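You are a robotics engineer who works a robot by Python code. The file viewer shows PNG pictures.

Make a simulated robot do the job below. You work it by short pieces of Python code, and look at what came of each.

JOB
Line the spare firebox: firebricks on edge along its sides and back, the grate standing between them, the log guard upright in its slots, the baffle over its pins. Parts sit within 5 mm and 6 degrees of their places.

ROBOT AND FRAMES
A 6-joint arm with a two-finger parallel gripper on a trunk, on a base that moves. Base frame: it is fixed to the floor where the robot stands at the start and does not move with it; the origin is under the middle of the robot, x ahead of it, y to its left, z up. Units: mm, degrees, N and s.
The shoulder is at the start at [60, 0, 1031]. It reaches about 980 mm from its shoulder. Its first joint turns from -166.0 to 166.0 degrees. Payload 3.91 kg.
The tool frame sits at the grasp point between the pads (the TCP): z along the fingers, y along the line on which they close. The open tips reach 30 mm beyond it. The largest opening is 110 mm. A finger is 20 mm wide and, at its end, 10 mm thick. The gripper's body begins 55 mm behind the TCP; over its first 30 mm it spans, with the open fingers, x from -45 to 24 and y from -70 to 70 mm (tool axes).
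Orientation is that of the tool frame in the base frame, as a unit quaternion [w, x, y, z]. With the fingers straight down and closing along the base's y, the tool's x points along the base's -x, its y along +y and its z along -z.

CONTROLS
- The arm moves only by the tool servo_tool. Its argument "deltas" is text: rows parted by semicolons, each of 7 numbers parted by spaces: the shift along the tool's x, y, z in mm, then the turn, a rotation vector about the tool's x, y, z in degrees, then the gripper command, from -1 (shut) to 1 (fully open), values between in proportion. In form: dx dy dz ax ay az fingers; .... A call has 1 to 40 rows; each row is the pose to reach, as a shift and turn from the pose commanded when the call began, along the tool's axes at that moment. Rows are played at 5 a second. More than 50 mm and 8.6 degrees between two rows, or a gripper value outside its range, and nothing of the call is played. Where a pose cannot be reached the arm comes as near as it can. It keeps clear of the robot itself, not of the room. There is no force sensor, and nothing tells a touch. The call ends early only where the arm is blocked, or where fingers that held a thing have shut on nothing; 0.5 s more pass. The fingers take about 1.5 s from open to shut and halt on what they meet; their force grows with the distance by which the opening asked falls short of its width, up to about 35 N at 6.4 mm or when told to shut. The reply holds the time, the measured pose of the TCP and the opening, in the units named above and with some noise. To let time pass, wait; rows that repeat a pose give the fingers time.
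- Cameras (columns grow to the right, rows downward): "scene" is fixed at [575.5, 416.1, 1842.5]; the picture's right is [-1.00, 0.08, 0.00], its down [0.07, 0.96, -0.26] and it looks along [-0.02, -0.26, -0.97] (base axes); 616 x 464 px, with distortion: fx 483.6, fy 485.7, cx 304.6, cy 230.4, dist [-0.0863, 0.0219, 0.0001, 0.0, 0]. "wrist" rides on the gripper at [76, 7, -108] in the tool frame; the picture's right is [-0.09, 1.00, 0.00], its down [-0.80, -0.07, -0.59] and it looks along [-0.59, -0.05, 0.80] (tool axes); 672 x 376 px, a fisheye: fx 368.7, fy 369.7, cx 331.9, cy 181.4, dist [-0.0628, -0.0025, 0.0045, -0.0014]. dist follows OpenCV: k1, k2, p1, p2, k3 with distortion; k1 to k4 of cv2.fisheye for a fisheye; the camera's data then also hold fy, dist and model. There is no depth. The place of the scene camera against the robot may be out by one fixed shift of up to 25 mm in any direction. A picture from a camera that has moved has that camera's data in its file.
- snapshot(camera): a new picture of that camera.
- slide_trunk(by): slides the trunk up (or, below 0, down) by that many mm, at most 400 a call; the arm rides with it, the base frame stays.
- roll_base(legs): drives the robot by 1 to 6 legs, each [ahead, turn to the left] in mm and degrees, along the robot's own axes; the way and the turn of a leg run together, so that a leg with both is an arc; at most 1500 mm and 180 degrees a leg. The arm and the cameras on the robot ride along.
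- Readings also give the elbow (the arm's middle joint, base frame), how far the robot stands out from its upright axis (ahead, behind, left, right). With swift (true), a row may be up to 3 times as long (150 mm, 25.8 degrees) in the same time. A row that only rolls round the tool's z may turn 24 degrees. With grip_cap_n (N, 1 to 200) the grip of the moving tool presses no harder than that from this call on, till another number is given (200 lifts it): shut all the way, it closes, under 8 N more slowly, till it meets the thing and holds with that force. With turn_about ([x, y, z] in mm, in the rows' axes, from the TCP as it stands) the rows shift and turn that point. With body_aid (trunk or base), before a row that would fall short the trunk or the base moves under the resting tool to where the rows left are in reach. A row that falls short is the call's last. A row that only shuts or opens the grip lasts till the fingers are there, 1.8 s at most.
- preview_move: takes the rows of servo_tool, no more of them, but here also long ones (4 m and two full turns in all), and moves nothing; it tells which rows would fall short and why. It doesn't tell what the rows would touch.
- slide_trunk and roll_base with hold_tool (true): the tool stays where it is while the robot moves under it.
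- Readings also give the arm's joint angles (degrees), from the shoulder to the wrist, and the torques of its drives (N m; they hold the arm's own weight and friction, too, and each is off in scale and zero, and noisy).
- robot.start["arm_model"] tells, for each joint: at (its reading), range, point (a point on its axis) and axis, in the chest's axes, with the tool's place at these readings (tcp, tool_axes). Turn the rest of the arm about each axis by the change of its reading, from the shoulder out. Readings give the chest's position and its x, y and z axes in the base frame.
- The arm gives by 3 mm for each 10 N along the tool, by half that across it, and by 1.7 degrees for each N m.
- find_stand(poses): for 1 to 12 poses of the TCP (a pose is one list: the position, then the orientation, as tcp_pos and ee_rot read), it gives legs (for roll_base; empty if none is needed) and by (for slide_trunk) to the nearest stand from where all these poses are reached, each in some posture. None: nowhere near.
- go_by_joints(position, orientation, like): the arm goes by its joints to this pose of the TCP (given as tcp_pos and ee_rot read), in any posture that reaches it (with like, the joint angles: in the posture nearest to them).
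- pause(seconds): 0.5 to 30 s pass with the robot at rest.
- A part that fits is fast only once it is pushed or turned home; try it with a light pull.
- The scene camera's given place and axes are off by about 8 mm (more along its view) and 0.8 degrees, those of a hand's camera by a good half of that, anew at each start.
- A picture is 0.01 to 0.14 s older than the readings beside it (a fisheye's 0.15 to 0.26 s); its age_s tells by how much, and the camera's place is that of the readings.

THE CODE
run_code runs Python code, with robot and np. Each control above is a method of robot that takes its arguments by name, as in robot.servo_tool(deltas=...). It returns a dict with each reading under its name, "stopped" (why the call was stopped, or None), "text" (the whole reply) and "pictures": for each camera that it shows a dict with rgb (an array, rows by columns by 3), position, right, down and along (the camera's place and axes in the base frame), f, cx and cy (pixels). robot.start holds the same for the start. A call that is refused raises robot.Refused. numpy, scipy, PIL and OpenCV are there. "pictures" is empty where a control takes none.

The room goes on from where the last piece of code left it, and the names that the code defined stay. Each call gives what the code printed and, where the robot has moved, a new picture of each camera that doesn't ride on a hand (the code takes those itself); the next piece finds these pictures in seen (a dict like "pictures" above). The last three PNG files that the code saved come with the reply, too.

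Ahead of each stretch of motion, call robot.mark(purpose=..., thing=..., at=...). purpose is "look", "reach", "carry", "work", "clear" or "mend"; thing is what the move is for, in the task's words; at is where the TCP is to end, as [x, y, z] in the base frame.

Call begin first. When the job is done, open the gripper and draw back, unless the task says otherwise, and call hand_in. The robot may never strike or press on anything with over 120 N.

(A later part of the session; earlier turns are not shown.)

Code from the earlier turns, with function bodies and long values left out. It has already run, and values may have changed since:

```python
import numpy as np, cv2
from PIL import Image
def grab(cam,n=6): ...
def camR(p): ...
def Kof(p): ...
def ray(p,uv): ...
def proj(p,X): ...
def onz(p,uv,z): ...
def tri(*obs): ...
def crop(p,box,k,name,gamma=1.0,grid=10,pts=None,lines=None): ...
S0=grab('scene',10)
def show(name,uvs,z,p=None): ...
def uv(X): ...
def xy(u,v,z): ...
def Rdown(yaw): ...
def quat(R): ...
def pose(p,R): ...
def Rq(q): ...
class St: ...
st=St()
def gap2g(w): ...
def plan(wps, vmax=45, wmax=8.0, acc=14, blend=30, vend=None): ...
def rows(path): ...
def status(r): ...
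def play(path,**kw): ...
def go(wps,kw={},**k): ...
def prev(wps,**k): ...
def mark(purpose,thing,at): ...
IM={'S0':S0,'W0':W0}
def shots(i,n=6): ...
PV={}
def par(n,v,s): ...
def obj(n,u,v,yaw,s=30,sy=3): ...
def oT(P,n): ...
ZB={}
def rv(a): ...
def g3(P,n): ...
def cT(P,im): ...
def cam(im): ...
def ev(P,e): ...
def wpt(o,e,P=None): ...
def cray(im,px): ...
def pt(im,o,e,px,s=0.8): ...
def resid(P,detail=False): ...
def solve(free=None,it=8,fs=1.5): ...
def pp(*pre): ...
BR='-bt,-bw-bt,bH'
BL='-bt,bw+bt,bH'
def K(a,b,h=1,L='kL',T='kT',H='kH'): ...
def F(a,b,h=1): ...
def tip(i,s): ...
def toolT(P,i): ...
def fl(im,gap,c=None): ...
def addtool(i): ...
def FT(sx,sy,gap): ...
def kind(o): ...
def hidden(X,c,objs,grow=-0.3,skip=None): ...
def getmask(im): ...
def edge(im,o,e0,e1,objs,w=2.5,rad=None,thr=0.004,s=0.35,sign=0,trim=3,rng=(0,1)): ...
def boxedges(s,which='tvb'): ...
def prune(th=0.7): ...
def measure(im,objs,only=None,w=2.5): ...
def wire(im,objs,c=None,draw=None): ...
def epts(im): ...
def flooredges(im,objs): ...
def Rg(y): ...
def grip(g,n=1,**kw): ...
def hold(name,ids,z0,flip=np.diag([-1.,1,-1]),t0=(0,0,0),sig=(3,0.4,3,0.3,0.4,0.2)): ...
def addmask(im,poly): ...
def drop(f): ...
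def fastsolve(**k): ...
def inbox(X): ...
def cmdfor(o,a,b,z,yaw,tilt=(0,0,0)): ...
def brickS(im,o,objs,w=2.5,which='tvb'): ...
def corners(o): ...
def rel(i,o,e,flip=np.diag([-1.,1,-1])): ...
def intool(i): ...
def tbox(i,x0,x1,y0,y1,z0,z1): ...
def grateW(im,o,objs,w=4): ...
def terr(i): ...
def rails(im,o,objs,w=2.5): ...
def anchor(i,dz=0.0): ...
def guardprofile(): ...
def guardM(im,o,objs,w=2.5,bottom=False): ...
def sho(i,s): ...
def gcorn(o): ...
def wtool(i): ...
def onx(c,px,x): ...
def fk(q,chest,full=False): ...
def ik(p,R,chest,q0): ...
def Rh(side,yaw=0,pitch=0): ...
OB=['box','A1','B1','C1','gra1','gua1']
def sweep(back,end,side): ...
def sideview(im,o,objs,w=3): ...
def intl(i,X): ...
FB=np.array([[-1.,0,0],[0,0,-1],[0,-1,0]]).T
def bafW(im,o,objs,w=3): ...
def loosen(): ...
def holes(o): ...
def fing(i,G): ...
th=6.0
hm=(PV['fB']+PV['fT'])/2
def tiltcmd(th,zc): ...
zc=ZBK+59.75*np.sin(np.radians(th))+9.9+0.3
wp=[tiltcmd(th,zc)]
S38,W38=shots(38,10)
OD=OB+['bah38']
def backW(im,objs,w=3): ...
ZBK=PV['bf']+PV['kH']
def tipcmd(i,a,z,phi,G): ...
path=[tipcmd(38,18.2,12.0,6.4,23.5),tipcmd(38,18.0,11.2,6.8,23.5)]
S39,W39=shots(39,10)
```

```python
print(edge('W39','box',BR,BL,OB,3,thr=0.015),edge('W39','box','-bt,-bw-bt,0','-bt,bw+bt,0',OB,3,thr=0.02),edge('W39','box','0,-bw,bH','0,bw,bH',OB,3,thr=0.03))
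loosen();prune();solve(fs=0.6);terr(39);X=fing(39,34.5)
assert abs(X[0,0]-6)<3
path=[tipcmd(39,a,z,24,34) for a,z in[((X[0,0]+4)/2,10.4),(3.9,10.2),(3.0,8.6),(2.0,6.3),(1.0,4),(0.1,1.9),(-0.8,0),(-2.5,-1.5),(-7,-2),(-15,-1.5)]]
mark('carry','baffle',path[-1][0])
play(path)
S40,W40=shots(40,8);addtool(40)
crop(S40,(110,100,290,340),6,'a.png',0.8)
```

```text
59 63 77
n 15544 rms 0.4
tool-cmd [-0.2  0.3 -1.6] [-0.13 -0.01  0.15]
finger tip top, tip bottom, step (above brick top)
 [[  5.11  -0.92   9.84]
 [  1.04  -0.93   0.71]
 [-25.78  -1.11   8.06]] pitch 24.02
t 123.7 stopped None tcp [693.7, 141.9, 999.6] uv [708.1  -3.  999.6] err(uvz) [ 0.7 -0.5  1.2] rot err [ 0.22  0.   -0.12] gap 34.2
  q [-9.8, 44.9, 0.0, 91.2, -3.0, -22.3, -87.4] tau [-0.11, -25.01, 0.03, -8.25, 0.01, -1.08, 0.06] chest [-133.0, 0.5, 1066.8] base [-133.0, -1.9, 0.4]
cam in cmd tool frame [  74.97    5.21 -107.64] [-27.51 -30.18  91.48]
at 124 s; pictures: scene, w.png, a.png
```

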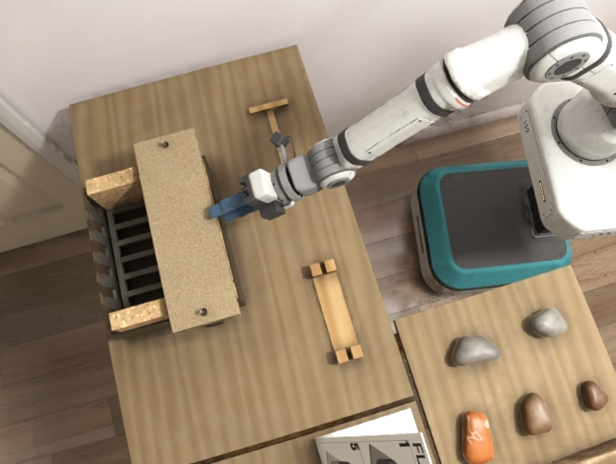

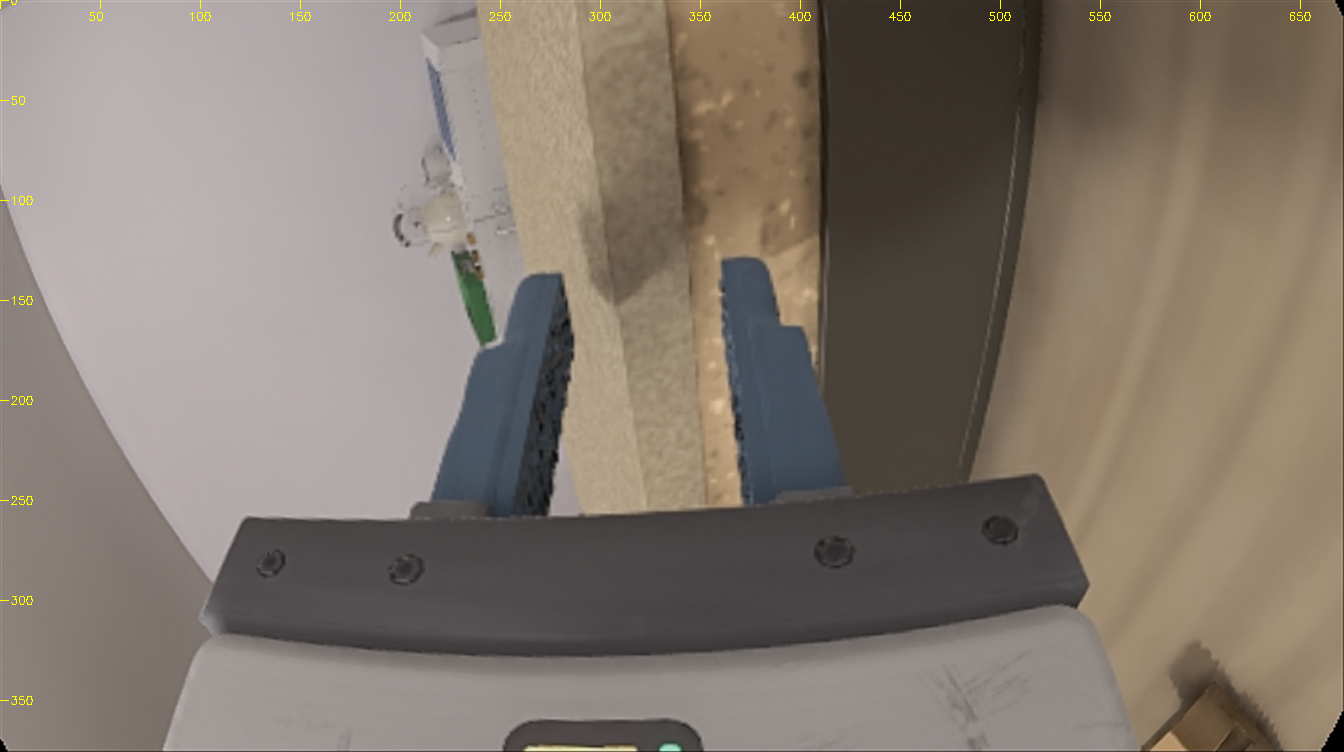

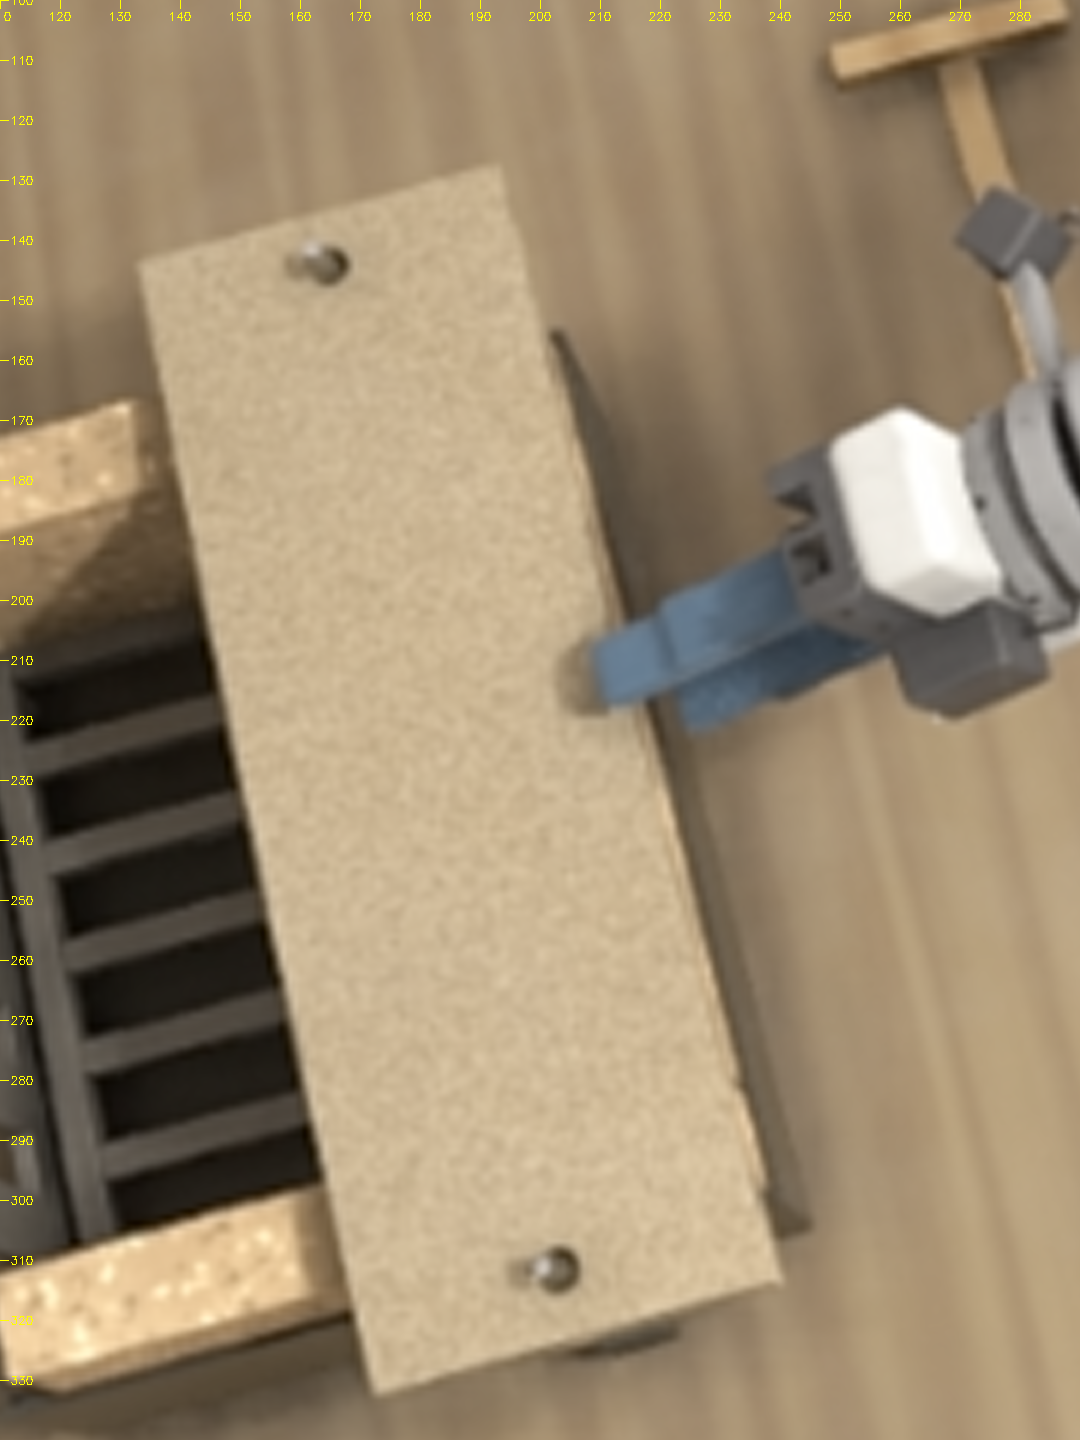

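```python
q=st.p+xy(-190,-40,45)
wp=[(st.p+xy(-35,0,10),None,45),(q,None,110)]
prev(wp)
mark('clear','baffle',q)
go(wp,vmax=35,acc=10)
S41,W41=shots(41,10);addtool(41)
X=uv(wpt('box','pa-1,0,0'));obj('baf9',X[0],X[1],PV['box_y']+90,5,2);ZB['baf9']='bf+kH-fB'
for n,o in(('A9','A1'),('B9','B1'),('C9','C1'),('gra9','gra1'),('gua9','gua1')):
    obj(n,PV[o+'_u'],PV[o+'_v'],PV[o+'_y'],3,1);ZB[n]='bf'
OF=['box','A9','B9','C9','gra9','gua9','baf9']
measure('S41',OF,['baf9','gra9'],w=2);drop(lambda k:k[0]=='S41' and k[2]=='fL/2,fW/2,fT' and k[3]=='-fL/2,fW/2,fT')
for o in('A9','C9'): brickS('S41',o,OF,which='t',w=2)
guardM('S41','gua9',OF,2);cT(PV,'W41');PV['W41_tz']=-2.5
measure('W41',OF,['baf9'],w=3);edge('W41','box',BR,BL,OF,3,thr=0.02)
loosen();prune();solve(fs=0.6)
nom={'A9':(PV['c1']/2,-PV['bw']+16,0),'C9':(PV['c1']/2,PV['bw']-16,0),'B9':(16,0,90),'gra9':((32+PV['c1'])/2,0,-90),'gua9':(PV['c1']+PV['ct']+PV['sw']/2,0,90),'baf9':(PV['pa'],0,90)}
for o,v in nom.items(): print(o,(inbox(wpt(o,'0,0,0'))[:2]-v[:2]).round(1),round(PV[o+'_y']-PV['box_y']-v[2],2))
crop(S41,(60,110,280,350),5,'a.png',0.6,lines=wire('S41',OB+['baf9'],draw=['A1','C1','B1','gra1','gua1','baf9']))
crop(W41,(150,0,450,260),4,'w.png',0.6,lines=wire('W41',OB+['baf9'],draw=['B1']))
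Image.fromarray(np.concatenate([S0['rgb'],S41['rgb']],1)).save('b.png')
```

```text
every row is in reach
t 126.2 stopped None tcp [515.3, 64.6, 1043.7] uv [ 517.6  -42.1 1043.7] err(uvz) [0.3 0.3 0.3] rot err [ 0.22  0.   -0.12] gap 108.2
  q [-3.4, 21.7, 0.0, 127.2, -12.2, -35.4, -82.8] tau [0.3, -16.85, -0.18, -6.48, -0.01, -0.94, 0.11] chest [-133.2, 0.5, 1066.8] base [-133.0, -1.9, 0.4]
cam in cmd tool frame [  75.69    5.87 -106.17] [-27.47 -30.17  91.71]
n 16055 rms 0.4
A9 [-0.5  0.4] -0.09
C9 [-1.4 -0.6] 0.14
B9 [ 0.4 -0.8] 0.06
gra9 [-1.4 -0.6] -0.2
gua9 [-0.1 -0.1] 0.65
baf9 [-1.6 -0.5] 0.01
at 126 s; pictures: scene, a.png, w.png, b.png
```

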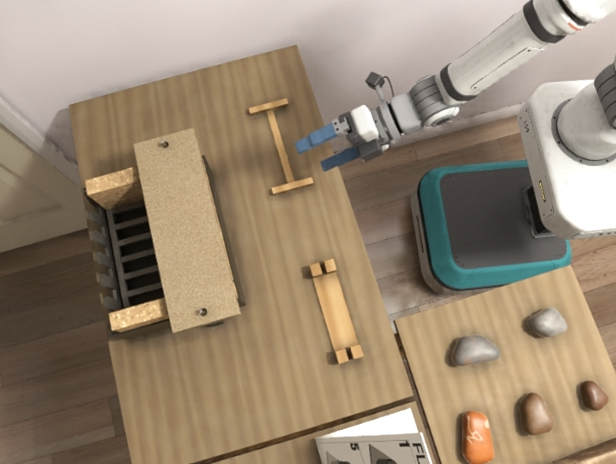

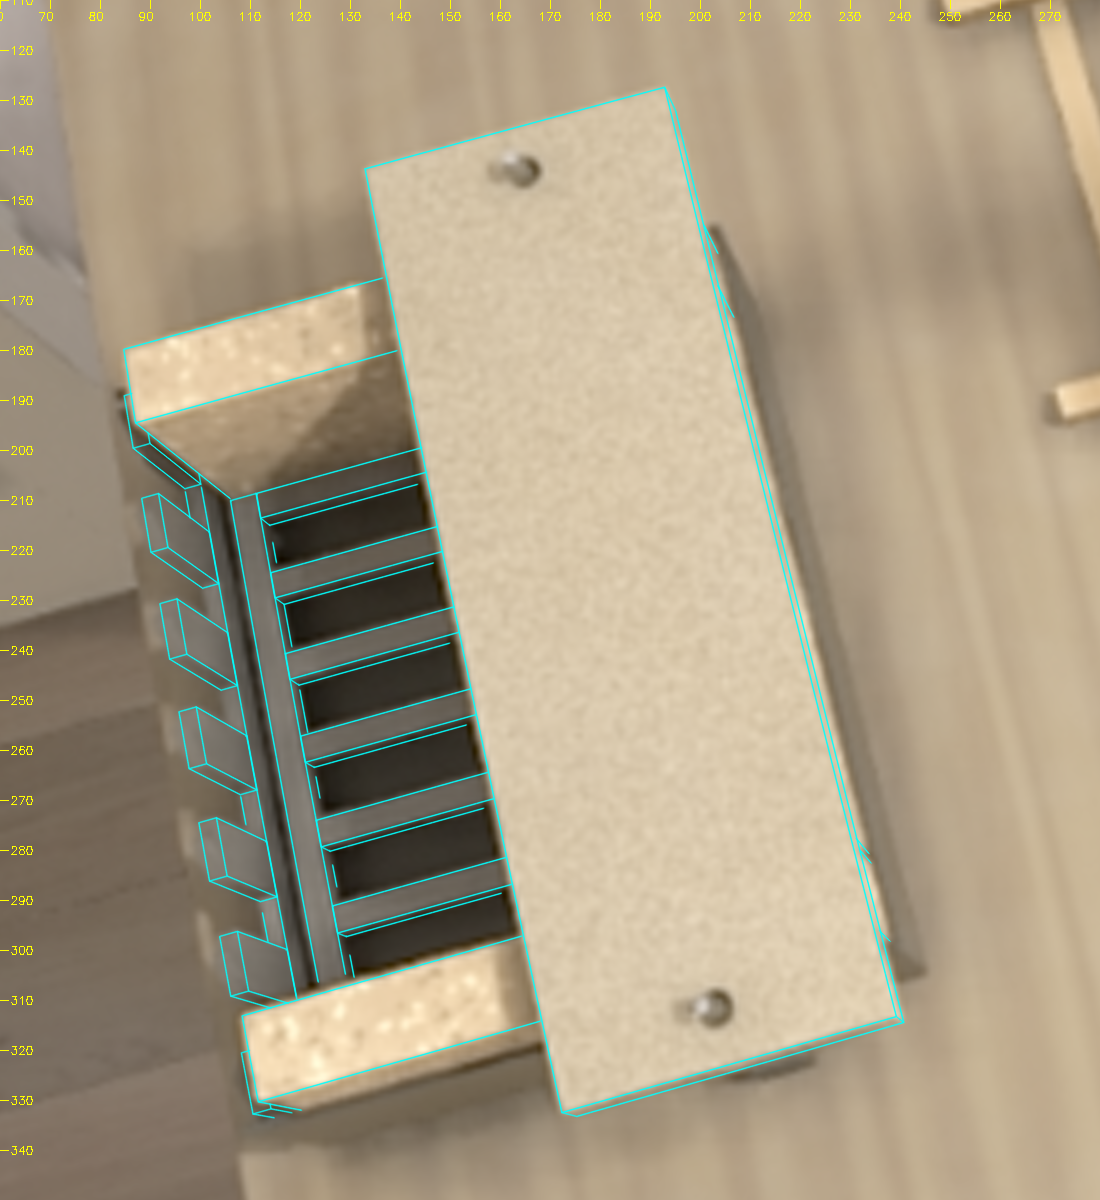

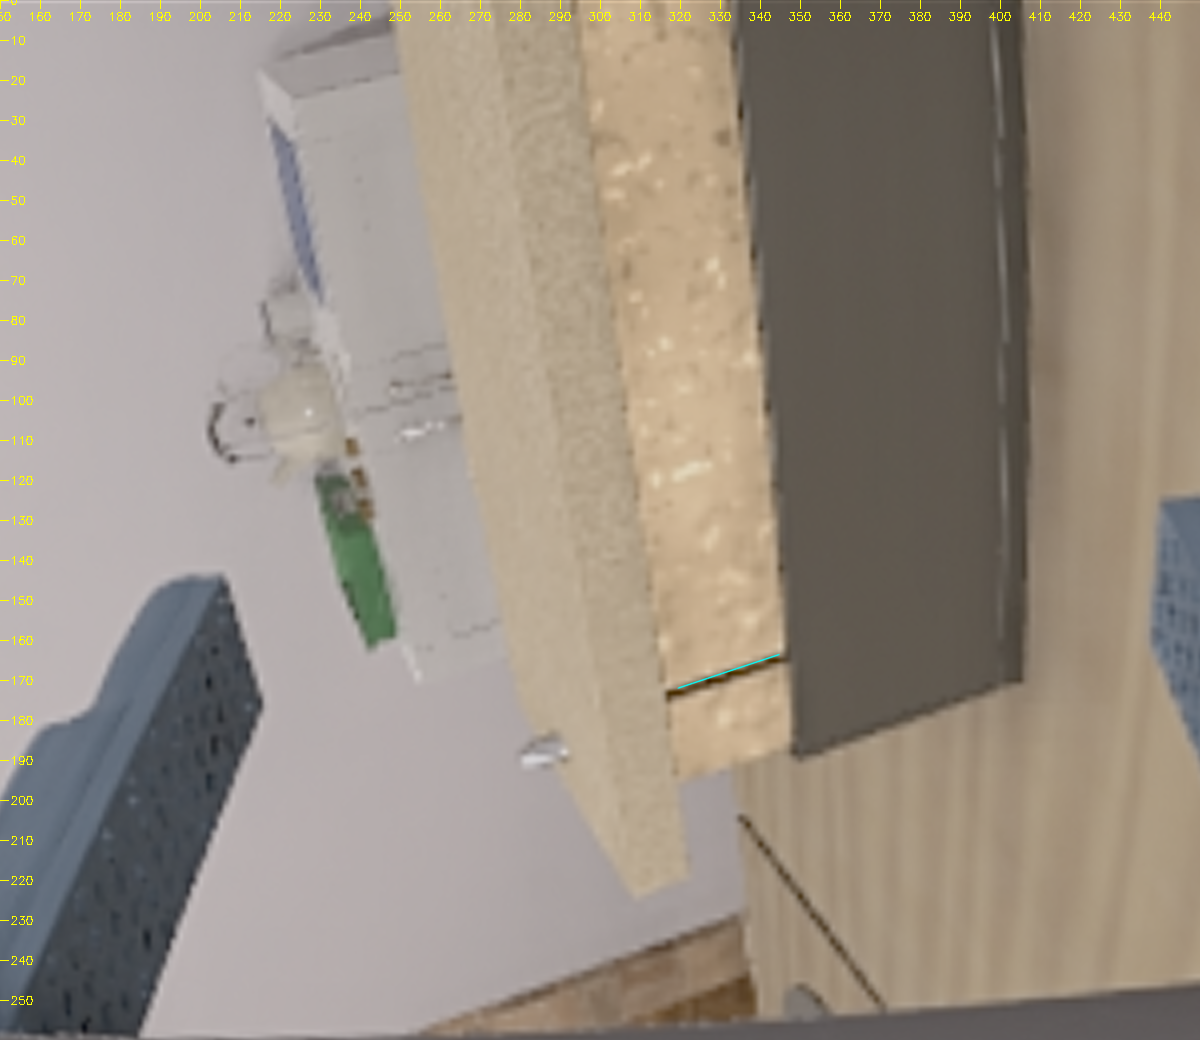

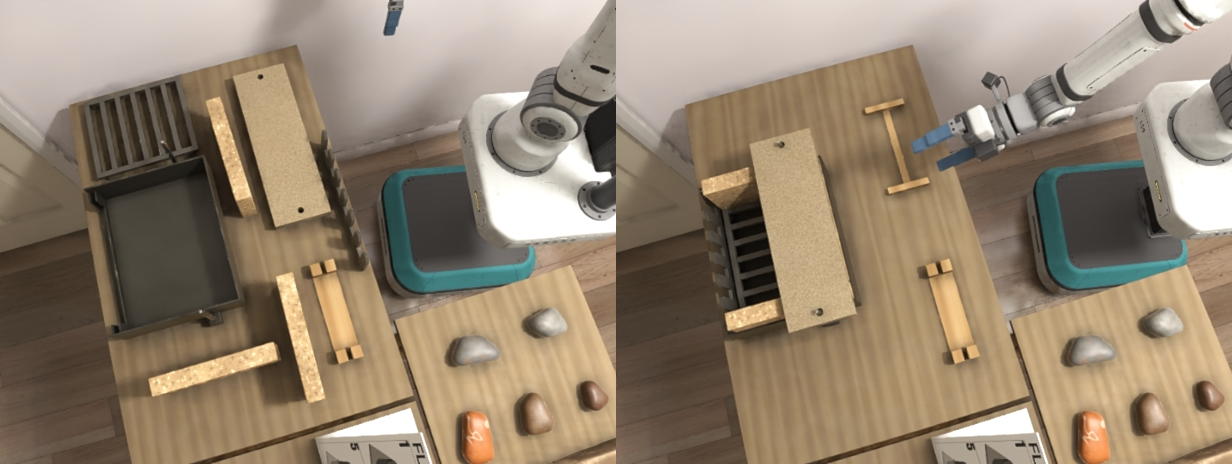

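Request:
hand_in()

```text
Handed in.
```

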